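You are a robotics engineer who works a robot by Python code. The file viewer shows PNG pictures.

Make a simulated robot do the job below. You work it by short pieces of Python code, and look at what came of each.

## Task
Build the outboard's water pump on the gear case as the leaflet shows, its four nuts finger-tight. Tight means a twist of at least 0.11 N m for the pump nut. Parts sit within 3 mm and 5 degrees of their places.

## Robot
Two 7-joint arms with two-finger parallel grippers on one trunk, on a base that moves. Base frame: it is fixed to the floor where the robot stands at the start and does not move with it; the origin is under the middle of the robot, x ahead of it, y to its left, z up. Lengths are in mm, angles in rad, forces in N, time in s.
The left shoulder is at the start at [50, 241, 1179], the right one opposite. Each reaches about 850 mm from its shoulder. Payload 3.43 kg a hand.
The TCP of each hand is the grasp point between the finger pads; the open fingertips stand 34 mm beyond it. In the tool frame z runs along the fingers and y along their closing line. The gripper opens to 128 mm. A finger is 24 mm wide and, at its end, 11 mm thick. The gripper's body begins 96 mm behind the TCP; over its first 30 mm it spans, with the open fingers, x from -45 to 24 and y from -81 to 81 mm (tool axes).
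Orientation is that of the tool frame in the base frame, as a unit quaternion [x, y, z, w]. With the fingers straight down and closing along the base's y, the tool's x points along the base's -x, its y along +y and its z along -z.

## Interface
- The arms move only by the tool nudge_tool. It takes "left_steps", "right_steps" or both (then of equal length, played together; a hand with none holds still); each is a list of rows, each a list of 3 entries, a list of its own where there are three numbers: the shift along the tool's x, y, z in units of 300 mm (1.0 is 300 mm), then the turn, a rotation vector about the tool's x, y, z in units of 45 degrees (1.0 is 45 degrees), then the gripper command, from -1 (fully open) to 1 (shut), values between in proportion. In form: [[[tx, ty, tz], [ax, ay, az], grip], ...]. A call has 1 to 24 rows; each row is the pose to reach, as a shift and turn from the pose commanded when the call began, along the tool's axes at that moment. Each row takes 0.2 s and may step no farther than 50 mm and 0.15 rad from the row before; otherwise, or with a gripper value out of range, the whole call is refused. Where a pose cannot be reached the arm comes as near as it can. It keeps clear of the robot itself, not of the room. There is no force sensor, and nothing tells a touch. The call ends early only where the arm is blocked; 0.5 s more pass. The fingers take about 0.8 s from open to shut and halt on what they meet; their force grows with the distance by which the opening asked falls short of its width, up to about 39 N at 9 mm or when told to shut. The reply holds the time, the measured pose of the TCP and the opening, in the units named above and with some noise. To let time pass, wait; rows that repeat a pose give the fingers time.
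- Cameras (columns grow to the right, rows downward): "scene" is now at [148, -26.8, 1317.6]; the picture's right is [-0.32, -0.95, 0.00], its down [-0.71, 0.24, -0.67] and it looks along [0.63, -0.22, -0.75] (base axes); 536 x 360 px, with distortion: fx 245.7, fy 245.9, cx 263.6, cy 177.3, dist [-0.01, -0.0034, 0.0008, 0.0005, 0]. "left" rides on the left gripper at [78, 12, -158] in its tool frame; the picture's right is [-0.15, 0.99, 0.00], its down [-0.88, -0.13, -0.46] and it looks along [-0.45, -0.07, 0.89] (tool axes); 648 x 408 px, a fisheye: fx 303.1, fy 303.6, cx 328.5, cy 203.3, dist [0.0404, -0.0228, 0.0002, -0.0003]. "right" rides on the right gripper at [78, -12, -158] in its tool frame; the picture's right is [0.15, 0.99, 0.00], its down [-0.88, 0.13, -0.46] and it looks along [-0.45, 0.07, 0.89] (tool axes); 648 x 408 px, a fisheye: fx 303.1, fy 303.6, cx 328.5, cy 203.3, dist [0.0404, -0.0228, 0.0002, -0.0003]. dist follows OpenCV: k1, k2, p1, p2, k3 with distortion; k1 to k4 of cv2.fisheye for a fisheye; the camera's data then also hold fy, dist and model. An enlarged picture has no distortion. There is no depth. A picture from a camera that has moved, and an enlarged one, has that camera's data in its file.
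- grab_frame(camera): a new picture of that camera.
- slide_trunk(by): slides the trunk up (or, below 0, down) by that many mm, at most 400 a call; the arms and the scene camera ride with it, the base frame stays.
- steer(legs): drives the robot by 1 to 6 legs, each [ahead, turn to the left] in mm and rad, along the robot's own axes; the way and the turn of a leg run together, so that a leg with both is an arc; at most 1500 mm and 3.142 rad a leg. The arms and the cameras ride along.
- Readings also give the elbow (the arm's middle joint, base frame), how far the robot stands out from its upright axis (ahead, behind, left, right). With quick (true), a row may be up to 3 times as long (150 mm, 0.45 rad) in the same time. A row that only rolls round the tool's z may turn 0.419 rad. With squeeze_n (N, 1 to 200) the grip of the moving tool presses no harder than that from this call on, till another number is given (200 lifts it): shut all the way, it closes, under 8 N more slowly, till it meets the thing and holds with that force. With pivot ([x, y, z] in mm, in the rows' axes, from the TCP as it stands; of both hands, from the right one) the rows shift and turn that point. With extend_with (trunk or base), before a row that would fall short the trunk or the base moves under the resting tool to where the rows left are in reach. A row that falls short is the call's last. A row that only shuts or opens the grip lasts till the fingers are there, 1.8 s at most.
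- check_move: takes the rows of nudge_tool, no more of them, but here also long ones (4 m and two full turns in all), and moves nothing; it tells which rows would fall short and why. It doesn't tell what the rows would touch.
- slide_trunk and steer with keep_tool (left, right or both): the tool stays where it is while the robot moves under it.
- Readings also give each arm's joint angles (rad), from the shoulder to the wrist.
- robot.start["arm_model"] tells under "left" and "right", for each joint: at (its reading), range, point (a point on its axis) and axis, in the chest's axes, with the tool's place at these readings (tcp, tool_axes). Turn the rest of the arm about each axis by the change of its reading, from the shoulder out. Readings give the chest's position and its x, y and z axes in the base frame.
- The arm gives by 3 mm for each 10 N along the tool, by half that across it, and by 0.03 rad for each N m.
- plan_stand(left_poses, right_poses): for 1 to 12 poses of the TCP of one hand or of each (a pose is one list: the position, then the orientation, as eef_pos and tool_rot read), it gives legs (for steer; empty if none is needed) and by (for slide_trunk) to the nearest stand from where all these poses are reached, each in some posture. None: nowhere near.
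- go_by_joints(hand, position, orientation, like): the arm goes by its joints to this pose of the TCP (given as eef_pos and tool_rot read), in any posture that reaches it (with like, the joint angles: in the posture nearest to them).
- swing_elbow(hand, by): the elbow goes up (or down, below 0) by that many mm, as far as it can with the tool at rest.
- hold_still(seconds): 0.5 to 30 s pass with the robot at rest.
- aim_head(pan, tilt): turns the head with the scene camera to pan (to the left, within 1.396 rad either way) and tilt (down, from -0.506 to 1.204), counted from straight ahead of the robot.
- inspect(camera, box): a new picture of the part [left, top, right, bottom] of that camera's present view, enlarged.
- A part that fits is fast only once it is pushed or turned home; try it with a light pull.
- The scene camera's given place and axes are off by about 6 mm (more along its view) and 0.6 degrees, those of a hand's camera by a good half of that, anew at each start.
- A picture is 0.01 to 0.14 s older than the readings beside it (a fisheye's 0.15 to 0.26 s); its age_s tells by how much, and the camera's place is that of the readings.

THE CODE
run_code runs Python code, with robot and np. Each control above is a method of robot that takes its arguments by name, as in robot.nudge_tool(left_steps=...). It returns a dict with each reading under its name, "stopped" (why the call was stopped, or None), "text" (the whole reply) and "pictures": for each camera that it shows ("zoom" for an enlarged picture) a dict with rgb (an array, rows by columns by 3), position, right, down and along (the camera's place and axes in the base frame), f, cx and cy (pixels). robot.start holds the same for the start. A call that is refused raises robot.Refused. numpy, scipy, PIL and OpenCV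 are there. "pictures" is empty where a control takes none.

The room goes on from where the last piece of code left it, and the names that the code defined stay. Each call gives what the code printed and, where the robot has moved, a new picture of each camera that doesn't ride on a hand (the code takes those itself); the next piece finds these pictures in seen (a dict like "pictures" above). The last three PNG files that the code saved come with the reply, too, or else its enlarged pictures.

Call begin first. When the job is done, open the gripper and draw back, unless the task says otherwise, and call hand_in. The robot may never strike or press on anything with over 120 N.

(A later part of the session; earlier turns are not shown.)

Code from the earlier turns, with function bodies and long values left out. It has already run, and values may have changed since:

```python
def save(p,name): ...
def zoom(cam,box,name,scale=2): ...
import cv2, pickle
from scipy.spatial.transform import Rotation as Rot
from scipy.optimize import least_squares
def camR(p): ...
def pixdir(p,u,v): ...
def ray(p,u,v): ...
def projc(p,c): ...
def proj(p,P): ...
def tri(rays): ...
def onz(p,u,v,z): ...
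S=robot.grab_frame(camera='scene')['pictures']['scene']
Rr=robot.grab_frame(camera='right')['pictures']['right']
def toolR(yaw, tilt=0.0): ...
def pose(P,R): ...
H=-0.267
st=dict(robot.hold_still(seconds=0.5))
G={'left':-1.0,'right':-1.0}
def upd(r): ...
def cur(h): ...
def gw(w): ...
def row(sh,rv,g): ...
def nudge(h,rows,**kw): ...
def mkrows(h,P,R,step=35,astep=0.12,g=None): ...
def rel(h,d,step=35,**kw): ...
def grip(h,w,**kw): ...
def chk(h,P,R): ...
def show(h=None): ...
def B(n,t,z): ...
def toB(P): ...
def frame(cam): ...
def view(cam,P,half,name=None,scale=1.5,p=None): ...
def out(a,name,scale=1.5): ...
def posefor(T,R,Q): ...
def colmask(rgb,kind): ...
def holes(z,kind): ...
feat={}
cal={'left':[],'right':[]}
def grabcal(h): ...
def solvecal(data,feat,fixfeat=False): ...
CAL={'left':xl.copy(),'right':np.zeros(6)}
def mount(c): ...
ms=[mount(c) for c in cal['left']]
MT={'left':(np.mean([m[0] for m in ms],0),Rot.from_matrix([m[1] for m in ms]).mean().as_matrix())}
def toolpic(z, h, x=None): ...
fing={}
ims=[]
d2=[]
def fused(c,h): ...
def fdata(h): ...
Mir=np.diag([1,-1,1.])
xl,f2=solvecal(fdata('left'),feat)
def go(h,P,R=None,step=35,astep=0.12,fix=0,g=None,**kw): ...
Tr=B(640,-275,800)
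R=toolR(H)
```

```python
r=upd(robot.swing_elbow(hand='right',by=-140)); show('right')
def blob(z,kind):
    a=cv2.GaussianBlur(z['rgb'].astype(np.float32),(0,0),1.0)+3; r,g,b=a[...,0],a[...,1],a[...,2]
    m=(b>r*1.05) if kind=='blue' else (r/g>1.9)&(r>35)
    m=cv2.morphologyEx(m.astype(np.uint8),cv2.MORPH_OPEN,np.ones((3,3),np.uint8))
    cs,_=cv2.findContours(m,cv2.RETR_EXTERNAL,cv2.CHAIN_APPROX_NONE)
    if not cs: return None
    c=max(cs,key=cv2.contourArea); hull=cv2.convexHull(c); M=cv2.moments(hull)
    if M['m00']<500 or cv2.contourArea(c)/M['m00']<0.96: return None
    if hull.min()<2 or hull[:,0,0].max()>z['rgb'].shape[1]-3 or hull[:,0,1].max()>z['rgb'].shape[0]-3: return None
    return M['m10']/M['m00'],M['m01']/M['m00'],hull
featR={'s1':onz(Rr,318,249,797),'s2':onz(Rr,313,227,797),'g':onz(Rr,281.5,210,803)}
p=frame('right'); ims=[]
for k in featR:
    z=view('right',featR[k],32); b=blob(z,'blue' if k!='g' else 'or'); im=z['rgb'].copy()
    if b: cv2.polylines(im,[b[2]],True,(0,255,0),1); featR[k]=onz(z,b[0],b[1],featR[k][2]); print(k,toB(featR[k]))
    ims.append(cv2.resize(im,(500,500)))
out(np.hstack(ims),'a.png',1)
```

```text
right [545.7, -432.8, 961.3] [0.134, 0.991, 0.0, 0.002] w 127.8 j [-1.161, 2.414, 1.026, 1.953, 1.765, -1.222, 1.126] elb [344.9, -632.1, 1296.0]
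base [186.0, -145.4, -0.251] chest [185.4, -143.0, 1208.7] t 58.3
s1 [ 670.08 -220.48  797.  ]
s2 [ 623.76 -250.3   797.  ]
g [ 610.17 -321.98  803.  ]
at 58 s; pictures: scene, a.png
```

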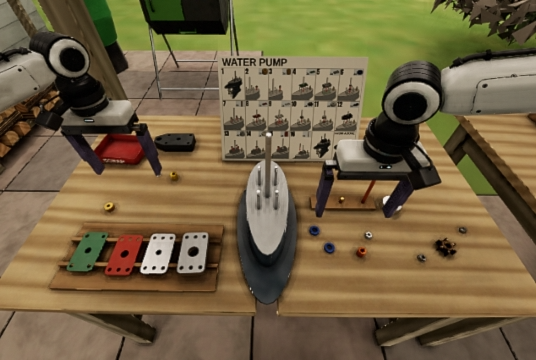

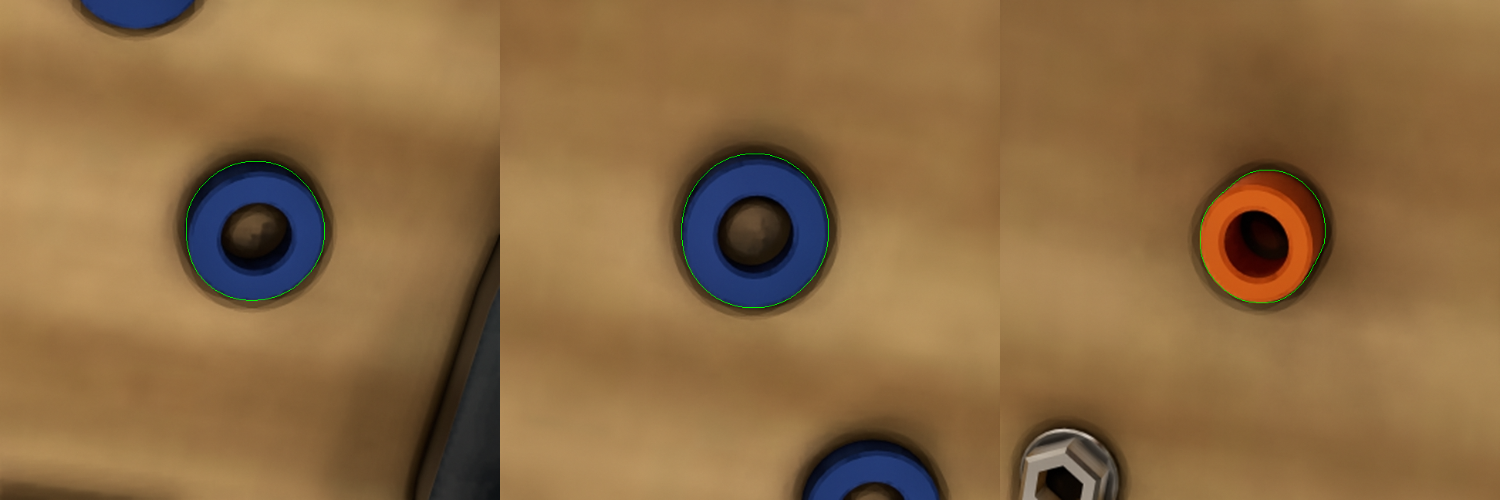

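```python
AM=robot.start['arm_model']
def fk(h,q,allp=False):
    m=AM[h]; Rm=np.eye(3); t=np.zeros(3); pts=[]; axs=[]
    for i in range(7):
        p=np.array(m['point'][i]); a=np.array(m['axis'][i],float); a/=np.linalg.norm(a)
        pts.append(Rm@p+t); axs.append(Rm@a)
        Ri=cv2.Rodrigues(a*(q[i]-m['at'][i]))[0]; t=t+Rm@(p-Ri@p); Rm=Rm@Ri
    P=Rm@np.array(m['tcp'])+t; Rt=Rm@np.array(m['tool_axes']).T
    return (P,Rt,np.array(pts),np.array(axs)) if allp else (P,Rt)
def chest(): return np.array(st['chest position']),np.array(st['chest axes']).T
def ik(h,P,R,q0,ch=None,wq=1.0,qref=None):
    c,Rc=chest() if ch is None else ch
    Pt=Rc.T@(np.array(P)-c); Rt=Rc.T@R.as_matrix(); rg=np.array(AM[h]['range']); q0=np.clip(q0,rg[:,0]+0.03,rg[:,1]-0.03)
    qref=q0 if qref is None else np.array(qref)
    def f(q):
        p,r=fk(h,q); return np.r_[p-Pt,200*cv2.Rodrigues(Rt.T@r)[0].ravel(),wq*(q-qref)]
    s=least_squares(f,q0,bounds=(rg[:,0]+0.02,rg[:,1]-0.02),max_nfev=60)
    return s.x,float(np.linalg.norm(s.fun[:6]))
for h in ['left','right']:
    c,Rc=chest(); p,r=fk(h,st[h+'_joint angles']); print(c+Rc@p-cur(h)[0])
Pt=B(520,-450,1130); R=toolR(H)
for s3 in(1,-1):
  for s5 in (1,-1):
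    q,e=ik('right',Pt,R,np.array([1.8,1.2,1.6*s3,2.0,1.7*s5,-1.7,0])); c,Rc=chest(); print(q,round(e,2),'elbow',toB(c+Rc@fk('right',q,True)[2][3]))
```

```text
[-1.   -0.07 -0.47]
[ 0.11 -0.   -0.17]
[ 2.95  0.18  2.55  2.09  2.84 -0.9  -0.4 ] 120.28 elbow [ 345.51 -394.61 1502.85]
[ 1.86  0.07  1.02  2.49 -2.14 -1.99  2.98] 206.77 elbow [ 562.18 -364.9  1307.4 ]
[ 2.13  1.46 -1.56  2.17  1.96 -1.99  0.81] 0.01 elbow [ 320.31 -634.64 1237.7 ]
[ 1.75  0.93 -2.55  0.58 -2.84 -1.99 -0.46] 321.86 elbow [ 467.87 -568.09 1226.98]
at 58 s; pictures: none, as the robot has not moved
```

```python
go('right',B(600,-300,1080),R); 
Pt=B(470,-520,1110)
go('right',Pt,R); show('right')
q,e=ik('right',Pt,R,np.array([1.9,1.4,-1.6,2.0,1.8,-1.7,0.8])); print(q,e)
q0=np.array(st['right_joint angles']); c,Rc=chest()
for s in np.linspace(0,1,9):
    p,r,pts,_=fk('right',q0+(q-q0)*s,True); print(round(s,2),toB(c+Rc@p),r[:,2],toB(c+Rc@pts[3]))
```

```text
right [316.3, -628.7, 1112.0] [0.134, 0.991, 0.001, -0.001] w 127.8 j [0.784, 2.084, -0.504, 2.196, 2.061, -1.627, 0.339] elb [17.9, -633.8, 1321.4]
base [186.0, -145.4, -0.251] chest [184.9, -143.3, 1206.7] t 62.5
[ 1.55  1.79 -1.01  2.21  1.91 -1.99  0.51] 0.02181104668970342
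0.0 [ 472.   -523.36 1111.19] [-0.  0. -1.] [ 184.02 -605.88 1320.96]
0.12 [ 468.23 -524.53 1109.3 ] [ 0.    0.02 -1.  ] [ 181.91 -611.57 1304.26]
0.25 [ 465.64 -524.83 1107.45] [ 0.    0.03 -1.  ] [ 182.2  -616.74 1288.1 ]
0.38 [ 464.18 -524.47 1105.91] [ 0.    0.04 -1.  ] [ 184.76 -621.41 1272.79]
0.5 [ 463.75 -523.68 1104.9 ] [ 0.    0.04 -1.  ] [ 189.4  -625.55 1258.65]
0.62 [ 464.26 -522.65 1104.64] [ 0.    0.04 -1.  ] [ 195.92 -629.18 1245.93]
0.75 [ 465.57 -521.57 1105.31] [-0.    0.03 -1.  ] [ 204.06 -632.29 1234.89]
0.88 [ 467.53 -520.63 1107.05] [-0.    0.02 -1.  ] [ 213.53 -634.9  1225.71]
1.0 [ 469.99 -519.97 1109.98] [ 0.  0. -1.] [ 224.04 -636.99 1218.57]
at 63 s; pictures: scene
```

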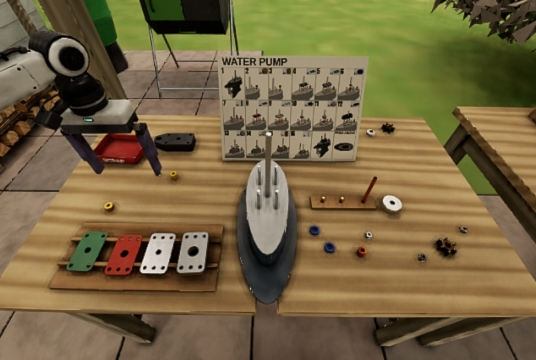

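```python
def gj(h,P,R,like):
    return upd(robot.go_by_joints(hand=h,position=list(map(float,P)),orientation=list(map(float,R.as_quat())),like=list(map(float,like))))
Pt=B(490,-500,1080)
q,e=ik('right',Pt,R,np.array([1.9,1.4,-1.6,2.0,1.8,-1.7,0.8])); print(q,e)
gj('right',Pt,R,q); show('right')
go('right',B(620,-300,1040),R); show('right')
def grabcalR():
    h='right'; upd(robot.hold_still(seconds=0.6)); p=frame(h); obs=[]
    for k in featR:
        try: z=view(h,featR[k],32,p=p)
        except Exception as e: print(e); continue
        b=blob(z,'blue' if k!='g' else 'or')
        if b: obs.append((k,pixdir(z,b[0],b[1])))
    cal[h].append(dict(pos=np.array(p['position']),R=camR(p),obs=obs,tcp=cur(h),st=dict(st))); return len(obs)
Tr=B(630,-280,800)
for yaw,tilt,Q in [(0,0,[0,0,170]),(0,0,[0,0,100]),(0,-0.3,[20,0,150]),(0,0.25,[0,0,130]),(0.8,0,[10,0,130]),(1.57,0,[0,0,130]),(1.57,0.45,[0,0,170]),(2.3,0,[10,0,130]),(3.1,0,[20,0,140]),(2.3,-0.2,[20,0,170]),(1.57,0,[30,0,220]),(0.3,0,[40,0,220]),(-0.8,0,[30,0,160]),(-1.57,-0.2,[30,0,170]),(-0.7,0,[20,0,200])]:
    R=toolR(H+yaw,tilt); P=posefor(Tr,R,Q); c=chk('right',P,R)
    if 'every row' not in c: print('skip',yaw,tilt,c[:150]); continue
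    go('right',P,R); print(yaw,tilt,grabcalR(),st['right_joint angles'])
xr,fr=solvecal(fdata('right'),featR); CAL['right']=xr
for k in fr: print(k,toB(fr[k]))
out(frame('right')['rgb'],'a.png',1.5)
```

```text
[ 1.56  1.73 -1.14  2.25  1.85 -1.89  0.58] 0.003944789508934659
right [342.0, -611.5, 1080.1] [0.135, 0.991, 0.002, -0.001] w 127.8 j [1.374, 1.742, -0.969, 2.243, 1.866, -1.866, 0.572] elb [65.0, -677.8, 1219.9]
base [186.0, -145.4, -0.251] chest [184.7, -143.4, 1204.0] t 64.5
right [517.0, -450.3, 1038.2] [0.133, 0.991, -0.003, -0.002] w 127.8 j [1.36, 0.846, -1.087, 2.025, 1.585, -1.929, 1.157] elb [327.4, -657.3, 1172.9]
base [186.0, -145.4, -0.251] chest [184.8, -142.4, 1209.6] t 66.3
0 0 3 [1.365, 0.838, -1.307, 2.004, 1.489, -1.723, 1.15]
0 0 3 [1.225, 0.834, -1.381, 1.972, 1.33, -1.593, 1.124]
0 -0.3 3 [1.351, 0.579, -1.346, 1.381, 1.588, -1.852, 0.831]
0 0.25 3 [1.222, 0.956, -1.395, 2.327, 1.108, -1.573, 1.356]
0.8 0 3 [1.328, 0.806, -1.412, 1.95, 1.407, -1.611, 0.335]
1.57 0 3 [1.356, 0.846, -1.449, 1.984, 1.426, -1.593, -0.428]
1.57 0.45 2 [1.206, 1.276, -1.278, 1.922, 1.82, -1.29, -0.981]
2.3 0 3 [1.337, 0.836, -1.436, 2.011, 1.412, -1.597, -1.124]
3.1 0 3 [1.36, 0.878, -1.435, 2.073, 1.44, -1.607, -1.901]
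2.3 -0.2 3 [1.421, 0.667, -1.482, 2.175, 1.328, -1.777, -0.812]
1.57 0 3 [1.452, 0.733, -1.286, 1.965, 1.567, -1.796, -0.335]
0.3 0 2 [1.463, 0.73, -1.295, 1.819, 1.538, -1.785, 0.787]
-0.8 0 3 [1.316, 0.857, -1.309, 1.915, 1.44, -1.695, 1.847]
-1.57 -0.2 3 [1.189, 1.127, -1.182, 1.993, 1.578, -1.518, 2.414]
-0.7 0 3 [1.396, 0.838, -1.265, 1.936, 1.52, -1.775, 1.785]
rot deg [-0.05  0.03  0.55] t [ 0.75  0.51 -6.26] rms 0.3503898439276466
  mean [ 0.1  -0.37  0.03] sd [0.11 0.04 0.03]
  mean [-0.44 -0.45 -0.14] sd [0.2  0.02 0.06]
  mean [ 0.01 -0.06 -0.01] sd [0.04 0.02 0.01]
  mean [ 0.25 -0.05  0.14] sd [0.04 0.08 0.02]
  mean [ 0.05 -0.28 -0.03] sd [0.18 0.05 0.01]
  mean [-0.74  0.16  0.  ] sd [0.11 0.06 0.06]
  mean [0.3  0.24 0.22] sd [0.01 0.1  0.04]
  mean [ 0.11 -0.14 -0.04] sd [0.04 0.08 0.02]
  mean [-0.49  0.15  0.09] sd [0.07 0.03 0.04]
  mean [-0.25  0.27 -0.01] sd [0.07 0.06 0.02]
  mean [ 0.5  -0.34 -0.04] sd [0.04 0.07 0.03]
  mean [ 0.52 -0.61  0.01] sd [0.07 0.05 0.03]
  mean [-0.13  0.78 -0.07] sd [0.11 0.09 0.09]
  mean [ 0.3  -0.53 -0.05] sd [0.1  0.19 0.03]
  mean [ 0.2   1.13 -0.04] sd [0.12 0.11 0.13]
g [ 607.94 -320.16  810.68]
s1 [ 668.86 -219.16  803.58]
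s2 [ 622.26 -248.66  803.28]
at 101 s; pictures: scene, a.png
```

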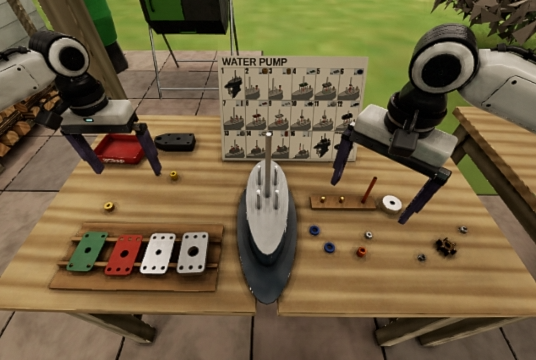

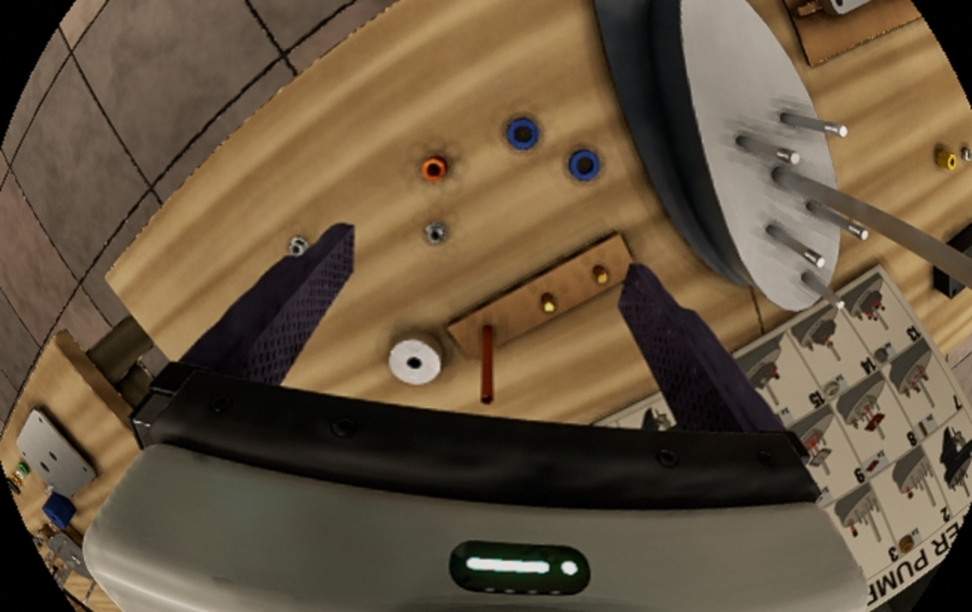

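```python
def toolpose(h,p=None):
    if p is None: p=frame(h)
    return fused(dict(pos=np.array(p['position']),R=camR(p),tcp=cur(h)),h)
def worldpic(z,h,PR=None):
    P,R=toolpose(h,z) if PR is None else PR
    q=toolpic(z,h); Rm=R.as_matrix()
    q['position']=P+Rm@q['position']
    for k in('right','down','along'): q[k]=Rm@q[k]
    q['tool']=(P,R); q['raw']={k:z[k] for k in('position','right','down','along')}; return q
def wframe(h):
    p=frame(h); return worldpic(p,h) if h!='scene' else scenepic(p)
SC=np.zeros(6)
def scenepic(z):
    q=dict(z); Rm=camR(z); q['position']=np.array(z['position'])+Rm@SC[3:]; q['right'],q['down'],q['along']=(Rm@Rot.from_rotvec(SC[:3]).as_matrix()).T
    q['raw']={k:z[k] for k in('position','right','down','along')}; return q
def look(h,P,half,name=None,scale=1.5):
    z=view(h,P,half,p=wframe(h)); z=worldpic(z,h) if h!='scene' else scenepic(z)
    if name: out(z['rgb'],name,scale)
    return z
Rl=toolR(H-1.57,0.55); Rr_=toolR(H+1.57,0.55)
print(chk('left',B(690,60,1030),Rl),chk('right',B(690,-236,1030),Rr_))
go('left',B(690,100,1030),Rl); go('left',B(690,60,1030),Rl)
go('right',B(660,-300,1040),toolR(H+0.5)); go('right',B(690,-236,1030),Rr_); upd(robot.hold_still(seconds=0.6)); show()
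V={}
V['l1']=look('left',B(715,-88,925),85,'a.png'); V['r1']=look('right',B(715,-88,925),85,'b.png')
out(frame('left')['rgb'],'c.png',1.5)
```

```text
every row is in reach every row is in reach
left [680.5, -126.3, 1031.0] [0.763, 0.586, -0.217, 0.167] w 127.8 j [1.297, 0.85, -1.124, 1.721, 1.799, -1.422, -0.744] elb [555.8, 236.2, 1157.9]
right [604.4, -408.6, 1031.2] [-0.583, 0.766, 0.165, 0.214] w 127.8 j [1.29, 0.887, -1.119, 1.747, 1.801, -1.421, -0.73] elb [311.7, -663.0, 1160.0]
base [186.0, -145.4, -0.251] chest [186.6, -141.6, 1208.4] t 110.3
at 110 s; pictures: scene, a.png, b.png, c.png
```

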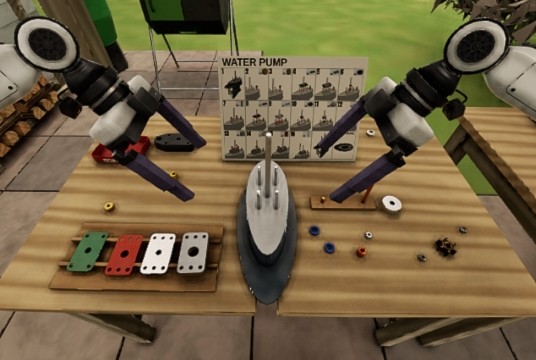

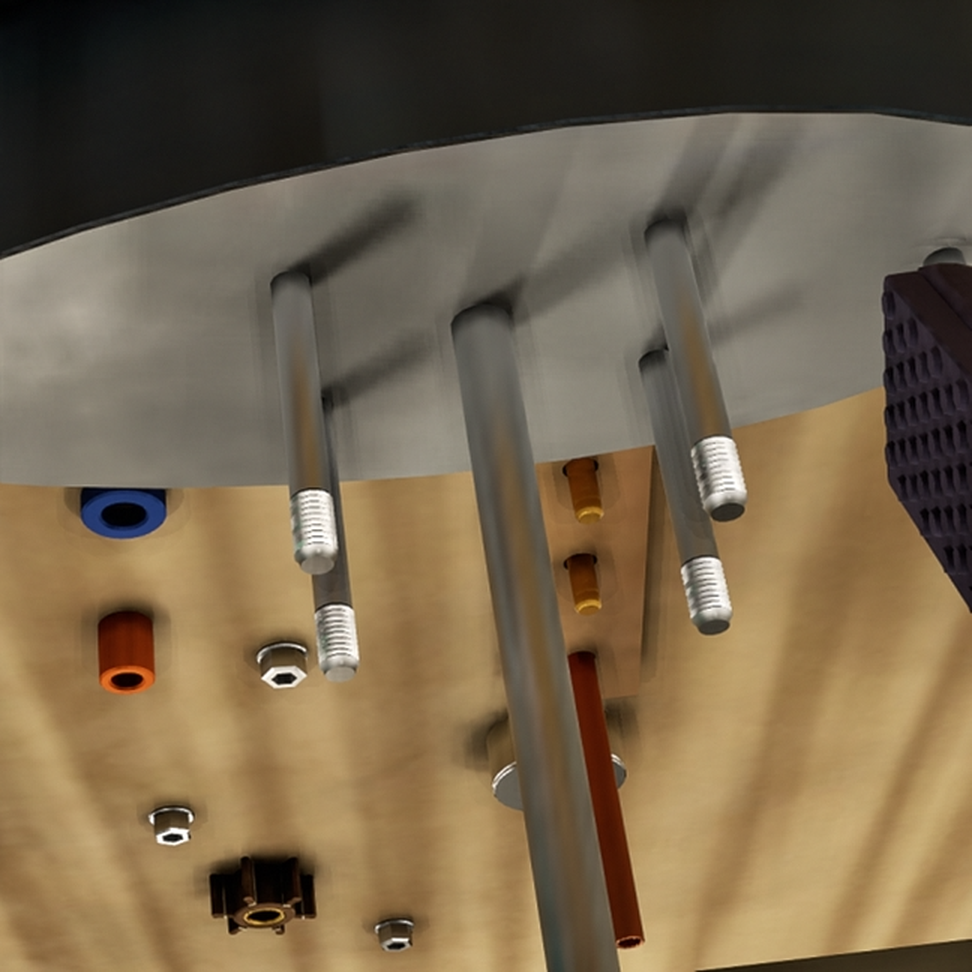

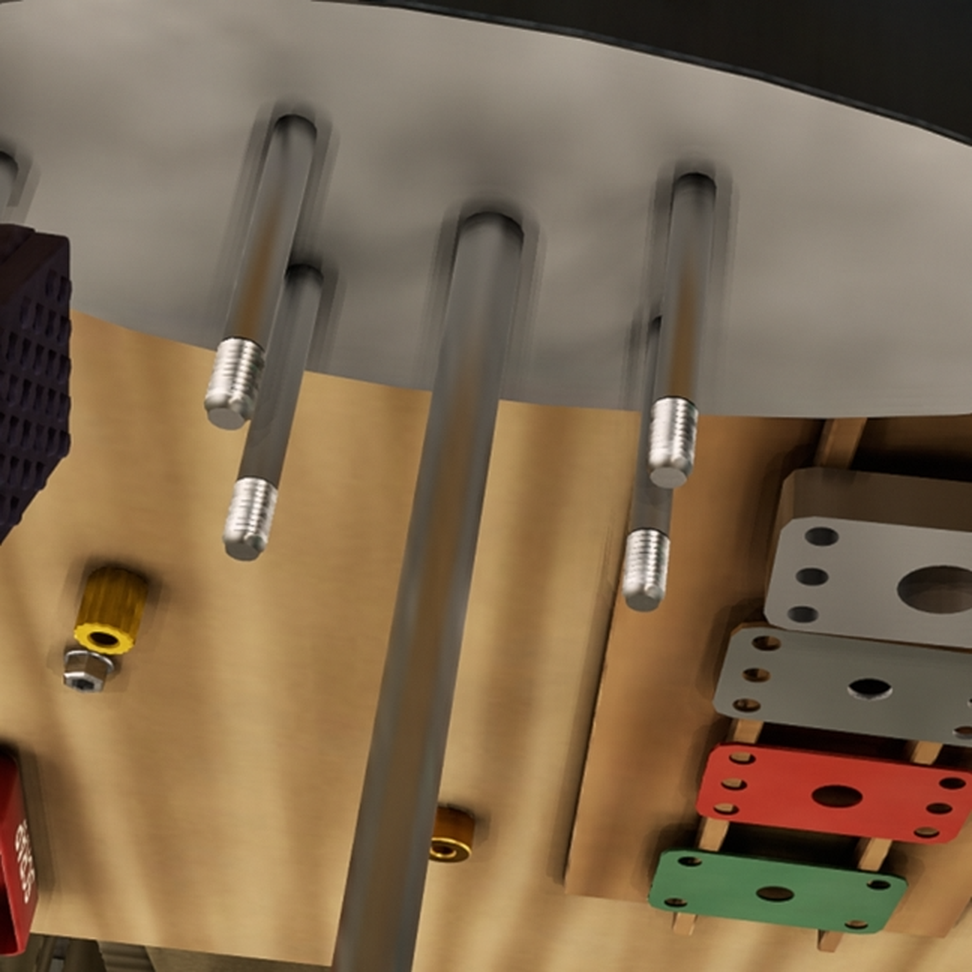

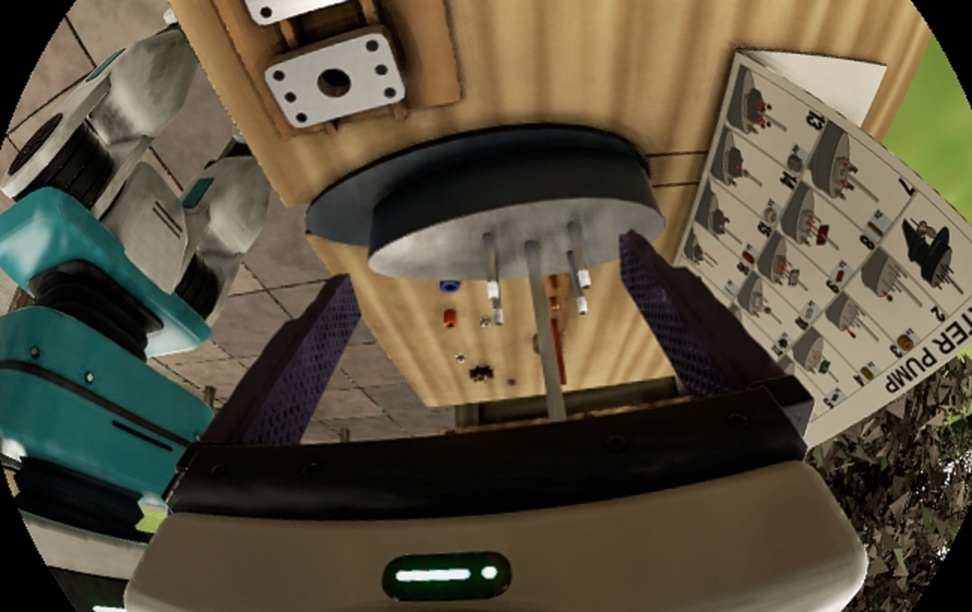

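```python
def rs(z,u,v,s=1.5): return ray(z,(u+.5)/s-.5,(v+.5)/s-.5)
pl=dict(NL=(317.5,565.5),NR=(340,674),FL=(726,512),FR=(712,626)); pr=dict(NR=(668.5,478),NL=(642,603),FR=(227.5,419),FL=(243,551))
ST={}
for k in pl:
    P,e=tri([rs(V['l1'],*pl[k]),rs(V['r1'],*pr[k])]); ST[k]=P; print(k,toB(P),e)
P,e=tri([rs(V['l1'],483,324),rs(V['r1'],490,232)]); print('shaft foot',toB(P),e)
C=np.mean(list(ST.values()),0); print(toB(C))
V['s1']=look('scene',C+[0,0,45],130,'c.png',2)
go('left',B(745,60,1110),Rl); go('right',B(745,-236,1110),Rr_); upd(robot.hold_still(seconds=0.6)); show()
V['l2']=look('left',B(745,-88,985),110,'a.png'); V['r2']=look('right',B(745,-88,985),110,'b.png')
```

```text
NL [686.8  -80.27 940.32] [0.7, 0.7]
NR [ 686.36 -120.49  940.26] [0.57, 0.57]
FL [758.75 -81.46 939.62] [1.01, 1.01]
FR [ 758.35 -121.48  939.6 ] [0.9, 0.9]
shaft foot [ 722.86 -101.5   875.51] [0.74, 0.74]
[ 722.56 -100.92  939.95]
left [737.0, -137.6, 1110.2] [0.766, 0.583, -0.215, 0.164] w 127.8 j [1.497, 0.679, -1.112, 1.379, 1.855, -1.609, -0.833] elb [583.6, 189.6, 1199.3]
right [655.9, -423.6, 1108.1] [-0.582, 0.767, 0.164, 0.215] w 127.8 j [1.477, 0.717, -1.093, 1.433, 1.848, -1.6, -0.792] elb [363.2, -635.7, 1198.1]
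base [186.0, -145.4, -0.251] chest [185.0, -143.4, 1209.3] t 112.9
at 113 s; pictures: scene, c.png, a.png, b.png
```

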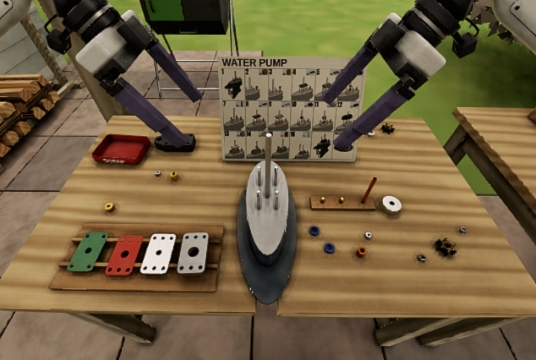

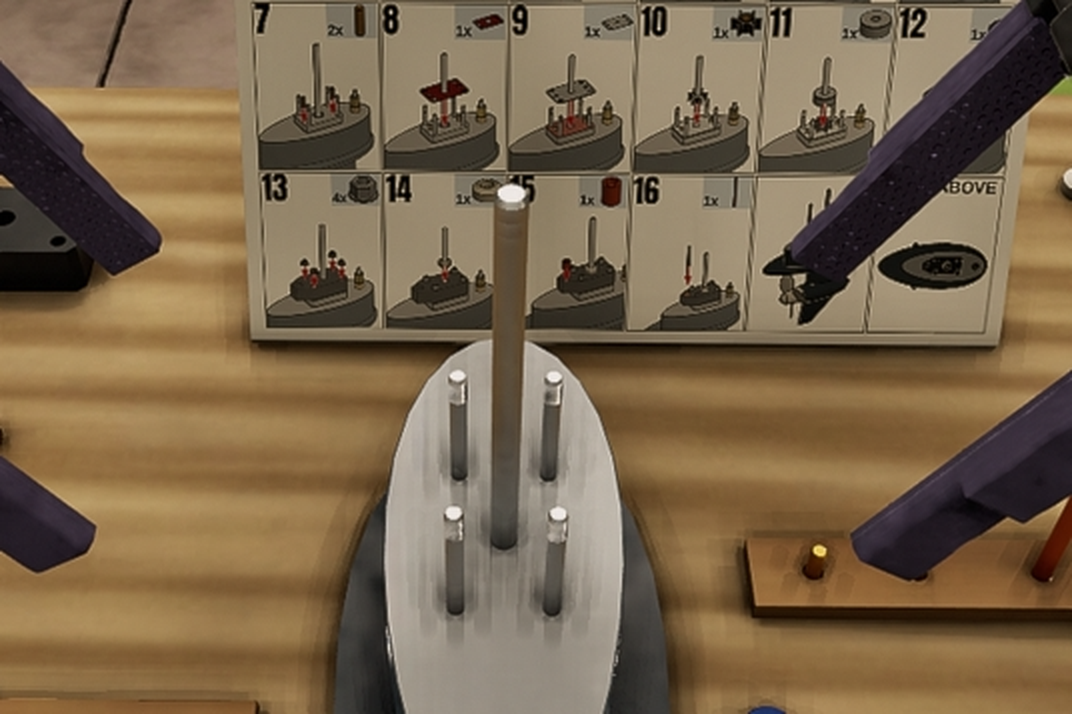

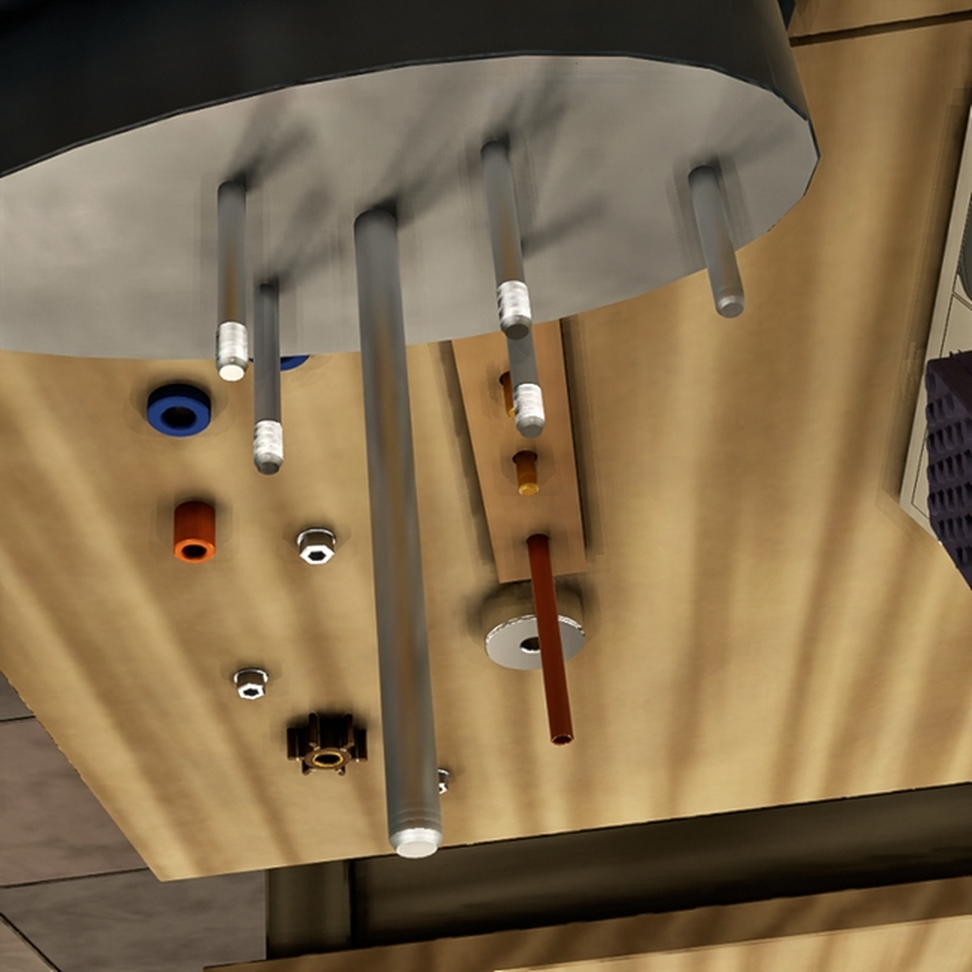

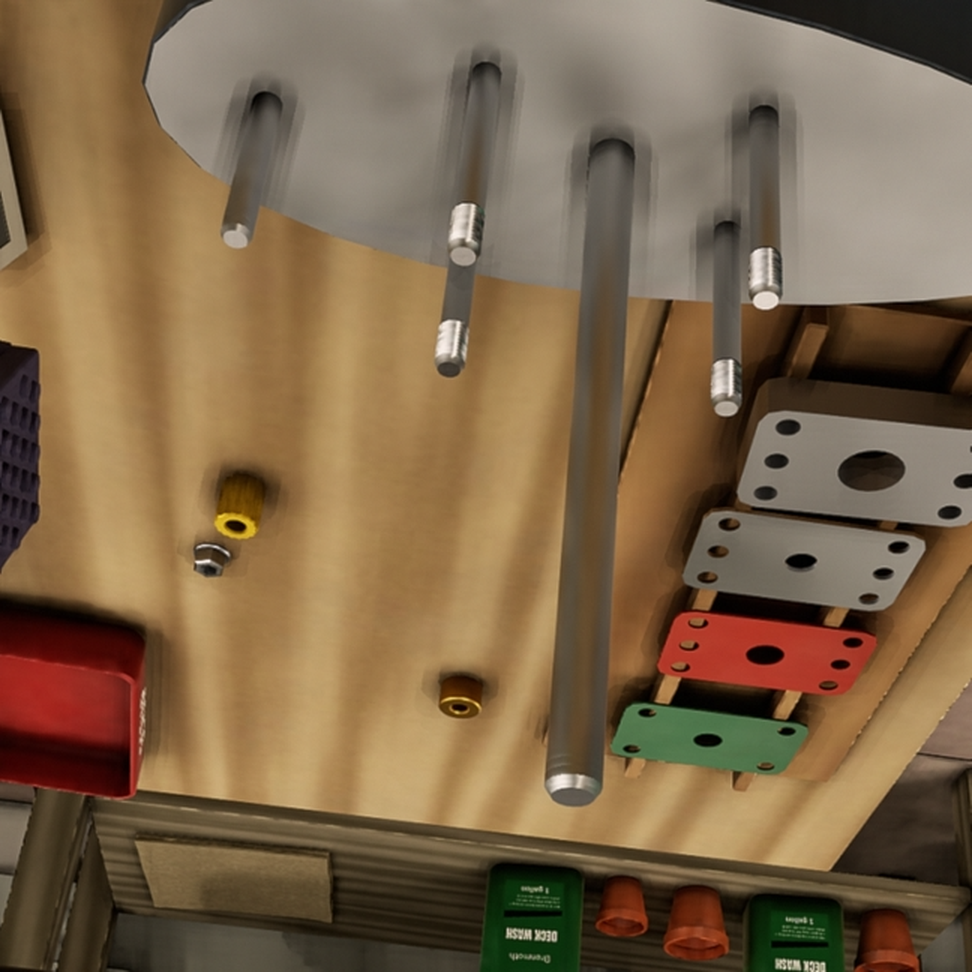

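```python
pl2=dict(NL=(232,372.5),NR=(269,467),FL=(517,331),FR=(531.5,429),sh=(416.5,849),rod=(731,310)); pr2=dict(NR=(765.5,300),NL=(726,408.5),FR=(463,256),FL=(450,369),sh=(573,796.5),rod=(236,240))
ST2={}
for k in pl2:
    P,e=tri([rs(V['l2'],*pl2[k]),rs(V['r2'],*pr2[k])]); ST2[k]=P; print(k,toB(P),e)
P,e=tri([rs(V['l2'],375.5,223),rs(V['r2'],612,155)]); print('shaft foot',toB(P),e)
P,e=tri([rs(V['l2'],703,177),rs(V['r2'],267,102)]); print('rod foot',toB(P),e)
def width(z,P,u0,u1,s=1.5):
    c=(P-z['position'])@camR(z); a=ray(z,*(proj(z,P)+[(u1-u0)/s/2,0]))[1]; b=ray(z,*(proj(z,P)-[(u1-u0)/s/2,0]))[1]
    return np.linalg.norm(c)*np.arccos(a@b)
print('shaft d',width(V['r2'],ST2['sh'],545,603),'stud d',width(V['r1'],ST['NR'],649,696),'rod',width(V['r2'],ST2['rod'],222,253))
for nm,a,b in [('seal2',(179,417),None),('base',None,(871,470))]: pass
```

```text
NL [686.27 -80.96 940.86] [0.69, 0.69]
NR [ 685.95 -121.2   940.72] [0.5, 0.5]
FL [758.15 -81.79 940.06] [0.64, 0.64]
FR [ 757.98 -121.7   939.91] [0.62, 0.62]
sh [ 722.53 -101.02 1065.86] [0.52, 0.52]
rod [ 813.92 -102.4   925.32] [0.83, 0.83]
shaft foot [ 721.94 -101.51  875.78] [0.74, 0.74]
rod foot [ 814.06 -103.09  875.4 ] [0.76, 0.76]
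shaft d 11.845326272750864 stud d 7.7544839040269125 rod 7.528520435443549
at 113 s; pictures: none, as the robot has not moved
```

```python
from scipy.ndimage import map_coordinates
HK=H-0.012; K0=B(722.3,-101.2,0)
kx=np.array([np.cos(HK),np.sin(HK),0]); ky=np.array([-np.sin(HK),np.cos(HK),0]); ez=np.array([0,0,1.])
def K(x,y,z): return K0+x*kx+y*ky+z*ez
def toK(P): d=np.array(P)-K0; return np.array([d@kx,d@ky,d[2]])
def circ(C,r,a0=0,a1=2*np.pi,n=48,Rm=None):
    a=np.linspace(a0,a1,n); o=np.c_[r*np.cos(a),r*np.sin(a),0*a]
    return np.array(C)+(o if Rm is None else o@Rm.T)
def seg(A,Bp,n=14): return np.linspace(np.array(A,float),np.array(Bp,float),n)
def cyl(z,C,r,h,top=True,bot=True,sides=True,rt=None):
    # C: centre of the top face; h: height
    C=np.array(C,float); d=np.array(z['position'])-C; az=np.arctan2(d[1],d[0]); D=np.hypot(d[0],d[1]); b=np.arccos(min(1,r/max(D,1e-6))); cv=[]
    if top: cv.append(circ(C,r if rt is None else rt))
    if bot: cv.append(circ(C-h*ez,r,az-b,az+b,24))
    if sides:
        for s in(-1,1):
            e=r*np.array([np.cos(az+s*b),np.sin(az+s*b),0]); cv.append(seg(C+e-0.1*h*ez,C+e-0.9*h*ez))
    return cv
def _prep(z):
    if '_g' not in z:
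        a=cv2.GaussianBlur(np.sqrt(z['rgb'].astype(np.float32)+4),(0,0),1.0)
        z['_g']=(cv2.Sobel(a,cv2.CV_32F,1,0,ksize=3)/8,cv2.Sobel(a,cv2.CV_32F,0,1,ksize=3)/8)
    return z['_g']
def fit(model,x0,pics,rng=(2.0,1.0,0.6,0.4),free=None,prior=None,quiet=False):
    x=np.array(x0,float); free=list(range(len(x))) if free is None else list(free)
    for rg in rng:
        M=[]
        for z in pics:
            gx,gy=_prep(z); cvs=model(x,z); P=np.vstack(cvs); uv=proj(z,P)
            tg=np.vstack([np.gradient(proj(z,c),axis=0) for c in cvs]); tg/=np.linalg.norm(tg,axis=1)[:,None]+1e-9; nr=np.c_[-tg[:,1],tg[:,0]]
            sc=z['f']/np.linalg.norm(P.mean(0)-z['position']); k=max(rg*sc,2); s=np.arange(-k,k+.01,0.25)
            X=uv[:,0,None]+nr[:,0,None]*s; Y=uv[:,1,None]+nr[:,1,None]*s
            g=np.sqrt(sum((map_coordinates(gx[...,c],[Y,X],order=1)*nr[:,0,None]+map_coordinates(gy[...,c],[Y,X],order=1)*nr[:,1,None])**2 for c in range(3)))
            if 'mask' in z: g=g*(map_coordinates(z['mask'].astype(np.float32),[Y,X],order=0).min(1)>0.5)[:,None]
            j=(g*np.exp(-0.5*(s/k)**2)).argmax(1); gm=g[np.arange(len(j)),j]; w=np.clip(gm/0.6,0,1)*(j>0)*(j<len(s)-1)*(gm>0.12)
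            M.append((uv+nr*s[j,None],nr,w/sc))
        def res(y):
            xx=x.copy(); xx[free]=y
            o=[np.sum((proj(z,np.vstack(model(xx,z)))-m[0])*m[1],1)*m[2] for z,m in zip(pics,M)]
            o.append(1e-3*(y-x[free]))
            if prior is not None: o.append(prior(xx))
            return np.concatenate(o)
        s=least_squares(res,x[free],loss='cauchy',f_scale=max(0.1,rg*0.2)); x[free]=s.x
    if not quiet: print('  fit median res %.2f, used %.2f'%(np.median(np.abs(s.fun[s.fun!=0])),np.mean(np.concatenate([m[2] for m in M])>0)))
    return x
def draw(z,cvs,size=648,col=(0,255,0),gam=1.0,dots=True,im=None):
    s=size/z['rgb'].shape[0]
    if im is None:
        im=cv2.resize(z['rgb'],None,fx=s,fy=s,interpolation=cv2.INTER_CUBIC)
        if gam!=1: im=(255*(im/255.)**gam).astype(np.uint8)
    for c in cvs:
        uv=(proj(z,np.atleast_2d(c))+.5)*s-.5
        if dots:
            for u,v in uv: cv2.circle(im,(int(round(u*16)),int(round(v*16))),14,col,-1,cv2.LINE_AA,4)
        else: cv2.polylines(im,[(uv*16).round().astype(np.int32)],False,col,1,cv2.LINE_AA,4)
    return im
def tile(ims,name):
    hh=max(i.shape[0] for i in ims); out(np.hstack([np.pad(i,((0,hh-i.shape[0]),(0,0),(0,0))) for i in ims]),name,1)
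bu=tri([rs(V['r2'],460,706),ray(S,149,150)])[0]; bu=onz(V['r2'],460/1.5,706/1.5,814); co=onz(V['r2'],236/1.5,526/1.5,824); print(toB(bu),toB(co))
go('right',B(660,-330,1060),toolR(H+0.5))
go('left',B(730,150,1060),toolR(H-1.57,0.3)); go('left',B(760,260,930),toolR(H-1.2,0.5)); upd(robot.hold_still(seconds=0.6))
V['bu1']=look('left',bu,25); V['co1']=look('left',co,25); out(frame('left')['rgb'],'c.png',1.5)
go('left',B(770,260,920),toolR(H,0.3)); upd(robot.hold_still(seconds=0.6))
V['bu2']=look('left',bu,25); V['co2']=look('left',co,25)
tile([draw(V[k],cyl(V[k],bu,10,14)) for k in('bu1','bu2')],'a.png'); tile([draw(V[k],cyl(V[k],co,9,24)) for k in('co1','co2')],'b.png')
```

```text
[736.36 323.48 814.  ] [843.46 169.92 824.  ]
at 122 s; pictures: scene, c.png, a.png, b.png
```

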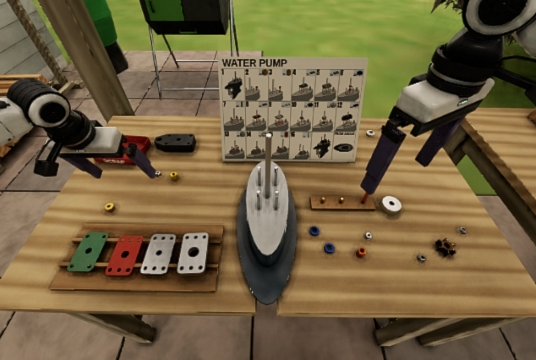

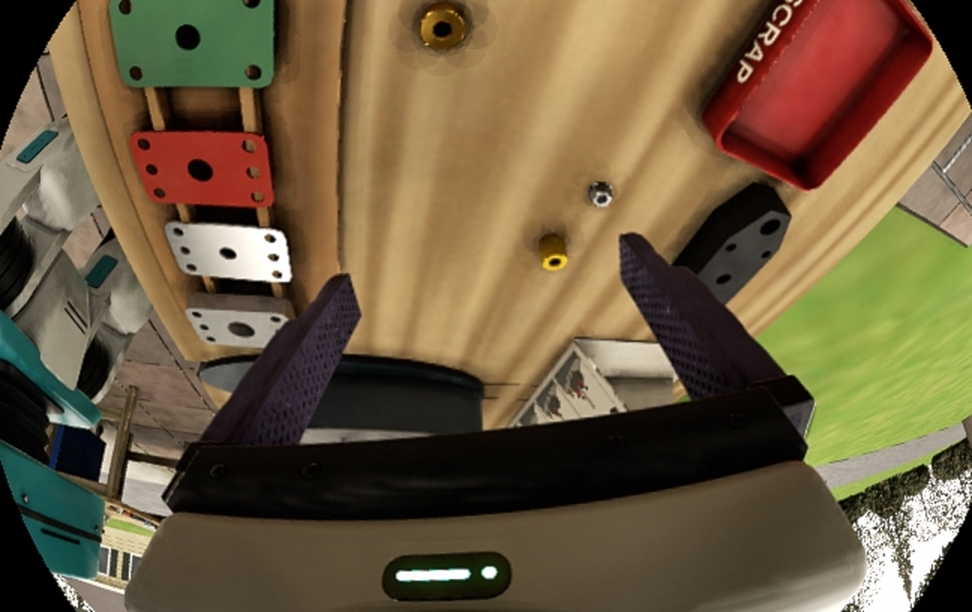

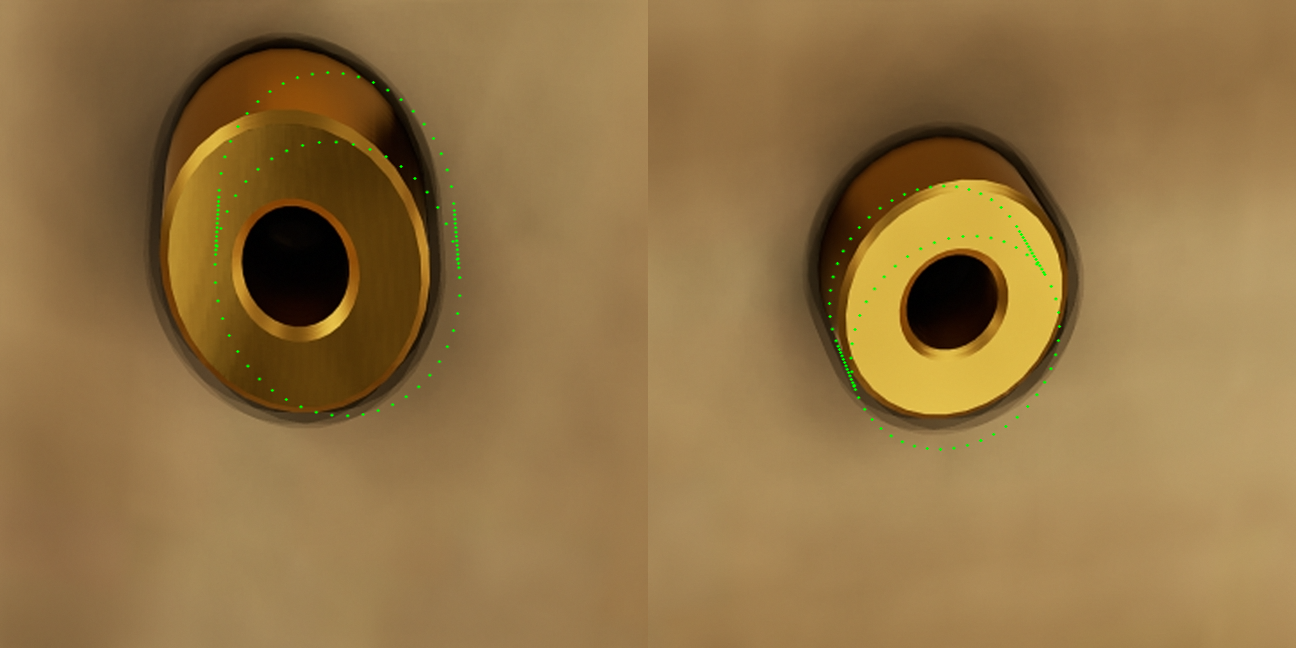

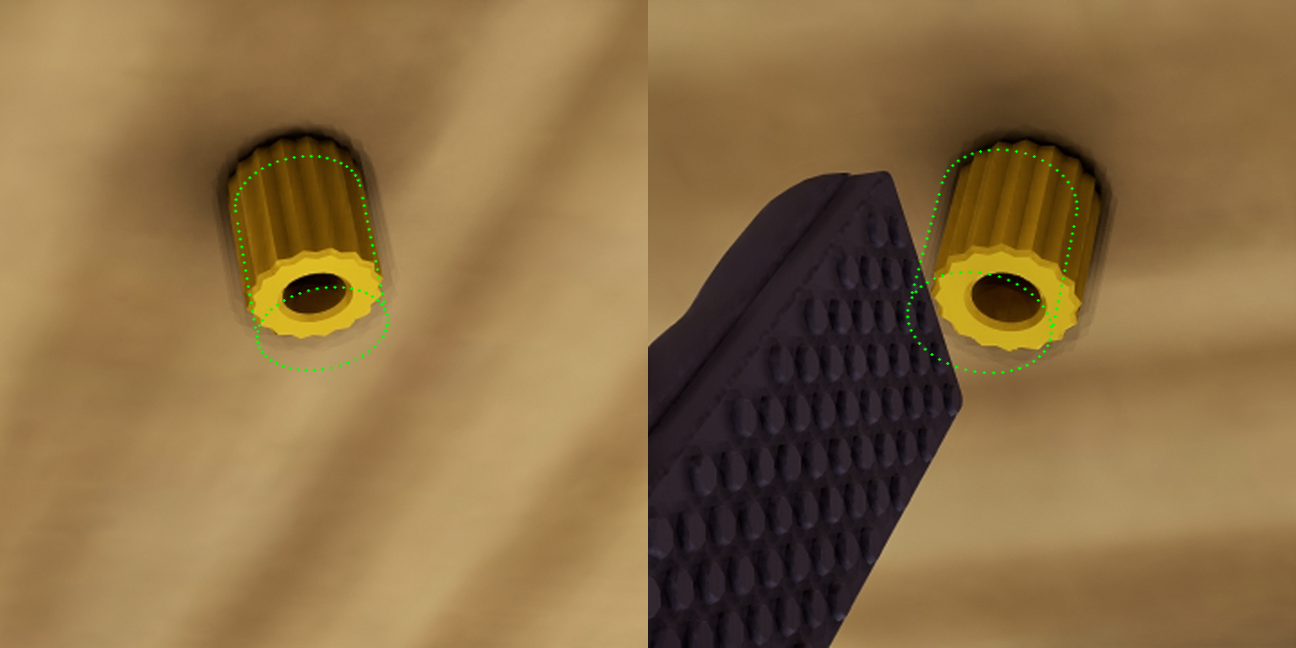

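```python
def rd(z,u,v,size=648): return rs(z,u,v,size/z['rgb'].shape[0])
bu,e=tri([rd(V['bu1'],295.5,270),rd(V['bu2'],305,303)]); print(toB(bu),e)
co,e=tri([rd(V['co1'],317,294),rd(V['co2'],358,299)]); print(toB(co),e)
def ringm(x,z): return cyl(z,x[:3],x[3],x[4])+[circ(x[:3],x[5])]
for k in('bu1','bu2'):
    P=onz(V[k],*( {'bu1':(295.5,270),'bu2':(305,303)}[k]),814)
    x=fit(ringm,[*P,11,14,5.2],[V[k]],free=[0,1,3,4,5],rng=(1,.5,.3)); print(toB(x[:3]),x[3:])
x=fit(ringm,[*co,9.5,23,5.2],[V['co1'],V['co2']],rng=(1,.5,.3)); print(toB(x[:3]),x[3:])
rod=B(814,-102.6,925.3); print(toK(rod))
for yaw,tilt in[(-1.75,0.6),(-1.57,0.6),(-1.57,0.7),(-1.65,0.65)]:
    R=toolR(H+yaw,tilt)
    for nm,P in[('bu',bu),('co',co),('rod',rod+[0,0,20]),('rodlow',rod-[0,0,40])]:
        Pt=P-R.apply([4,0,26]); q,e=ik('left',Pt,R,np.array(st['left_joint angles'])); print(yaw,tilt,nm,q,round(e,1))
```

```text
[732.82 323.46 813.04] [0.09, 0.09]
[842.03 173.54 821.22] [0.31, 0.31]
  fit median res 0.04, used 0.99
[732.82 323.73 814.  ] [10.96 12.9   5.19]
  fit median res 0.06, used 0.89
[732.43 323.23 814.  ] [10.95 12.49  5.09]
  fit median res 0.06, used 0.82
[842.34 173.3  821.01] [ 9.29 22.32  4.41]
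[ 91.71  -0.3  925.3 ]
-1.75 0.6 bu [ 1.18  0.59 -0.99  0.15  1.63 -1.68 -2.28] 1.9
-1.75 0.6 co [ 1.27  0.3  -1.25  0.13  1.86 -1.47 -2.02] 25.2
-1.75 0.6 rod [ 1.33  0.08 -1.07  0.66  1.61 -1.48 -1.27] 0.0
-1.75 0.6 rodlow [ 1.26  0.04 -1.08  0.55  1.59 -1.4  -1.38] 0.1
-1.57 0.6 bu [ 1.    0.8  -0.93  0.6   1.75 -1.57 -1.93] 0.1
-1.57 0.6 co [ 1.26  0.32 -1.21  0.14  1.86 -1.44 -1.89] 10.1
-1.57 0.6 rod [ 1.28  0.2  -1.11  0.92  1.59 -1.36 -0.98] 0.0
-1.57 0.6 rodlow [ 1.2   0.17 -1.13  0.85  1.57 -1.28 -1.07] 0.0
-1.57 0.7 bu [ 1.09  0.66 -0.88  0.23  1.71 -1.67 -2.14] 0.3
-1.57 0.7 co [ 1.23  0.34 -1.14  0.13  1.89 -1.45 -1.93] 16.7
-1.57 0.7 rod [ 1.23  0.23 -1.05  0.94  1.64 -1.32 -1.03] 0.0
-1.57 0.7 rodlow [ 1.15  0.2  -1.06  0.85  1.62 -1.25 -1.14] 0.0
-1.65 0.65 bu [ 1.14  0.62 -0.92  0.17  1.66 -1.68 -2.21] 0.7
-1.65 0.65 co [ 1.25  0.33 -1.2   0.13  1.88 -1.46 -1.97] 20.6
-1.65 0.65 rod [ 1.28  0.17 -1.06  0.82  1.63 -1.4  -1.13] 0.0
-1.65 0.65 rodlow [ 1.2   0.13 -1.07  0.73  1.61 -1.33 -1.24] 0.0
at 122 s; pictures: none, as the robot has not moved
```

```python
def gpose(C,zlow,yaw,th,fwd=2.5):
    R=toolR(yaw,th); f=np.array([np.cos(yaw),np.sin(yaw),0])*(1 if th>=0 else -1)
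    corner=np.array([C[0],C[1],zlow])-fwd*f
    return corner-R.apply([12 if th>=0 else -12,0,34]),R
def settle(t=0.6): return upd(robot.hold_still(seconds=t))
def fingerlines(h,PR,w=None):
    P,R=PR; w=st[h+'_gripper_width'] if w is None else w; o=[]
    for s in(-1,1):
        pts=np.array([[12,s*w/2,10],[12,s*w/2,34],[-12,s*w/2,34],[-12,s*w/2,10]]); pts=P+R.apply(pts)
        o+= [seg(pts[i],pts[i+1],8) for i in range(3)]
    return o
def goto_f(h,P,R,step=35,n=2,tol=0.4):
    # fine move, measured from the fused pose
    for i in range(n):
        P0,R0=toolpose(h); sh=R0.inv().apply(np.array(P)-P0); rv=(R0.inv()*R).as_rotvec()
        if i>0 and np.linalg.norm(sh)<tol and np.linalg.norm(rv)<0.004: break
        m=int(max(1,np.ceil(np.linalg.norm(sh)/step),np.ceil(np.linalg.norm(rv)/0.12)))
        r=nudge(h,[row(sh*j/m,rv*j/m,G[h]) for j in range(1,m+1)])
        if r.get('stopped'): break
    P0,R0=toolpose(h); return P0-P,np.degrees((R0*R.inv()).as_rotvec())
bu=B(732.7,323.5,813)
P,R=gpose(bu,802,H,0.6); grip('left',50)
go('left',P+[0,0,60],R); print(goto_f('left',P+[0,0,22],R,n=1)); settle()
z=look('left',bu+[0,0,8],35); x=fit(ringm,[*bu,11,13,5.2],[z],free=[0,1],rng=(3,1.5,.7,.3)); print(toB(x[:3])); bu=x[:3]
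out(draw(z,ringm(x,z)+fingerlines('left',z['tool'])),'a.png',1); show('left')
```

```text
(array([-1.08,  0.83,  1.18]), array([ 0.03, -0.03, -0.13]))
numpy/_core/fromnumeric.py:3860: RuntimeWarning: Mean of empty slice.
  return _methods._mean(a, axis=axis, dtype=dtype,
numpy/_core/_methods.py:144: RuntimeWarning: invalid value encountered in scalar divide
  ret = ret.dtype.type(ret / rcount)
  fit median res nan, used 0.00
[732.7 323.5 813. ]
left [779.5, 122.4, 859.8] [0.129, 0.947, -0.04, 0.292] w 50.5 j [0.925, 1.333, -1.34, 1.852, 0.876, -0.749, 0.78] elb [443.4, 347.7, 1158.4]
base [186.0, -145.4, -0.251] chest [184.3, -143.9, 1211.1] t 125.2
at 125 s; pictures: scene, a.png
```

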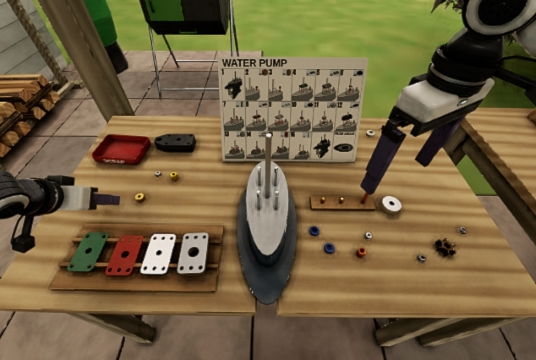

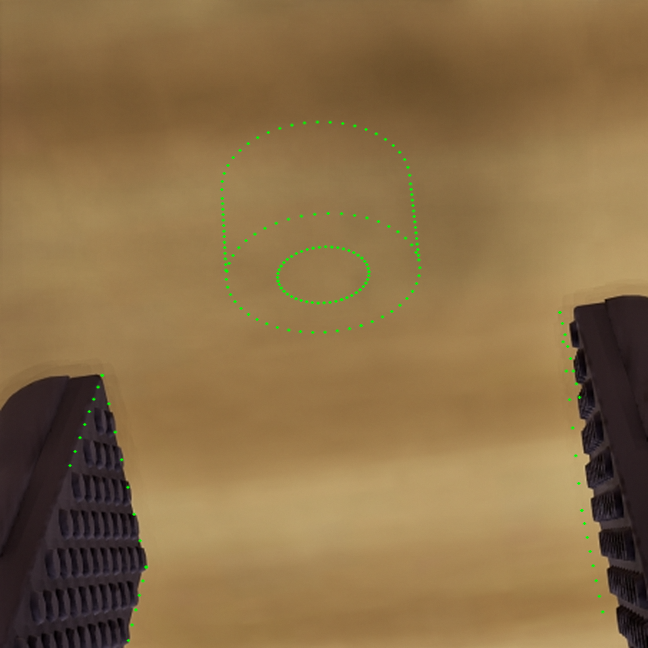

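```python
z=zoom('scene',[60,150,210,250],'a.png')
p=wframe('left'); out(p['rgb'],'b.png',2)
s=frame('scene'); print(toB(onz(s,140,196,810)),toB(onz(s,108.5,206,810)))
```

```text
[770.48 257.6  810.  ] [736.31 330.7  810.  ]
at 125 s; pictures: a.png, b.png
```

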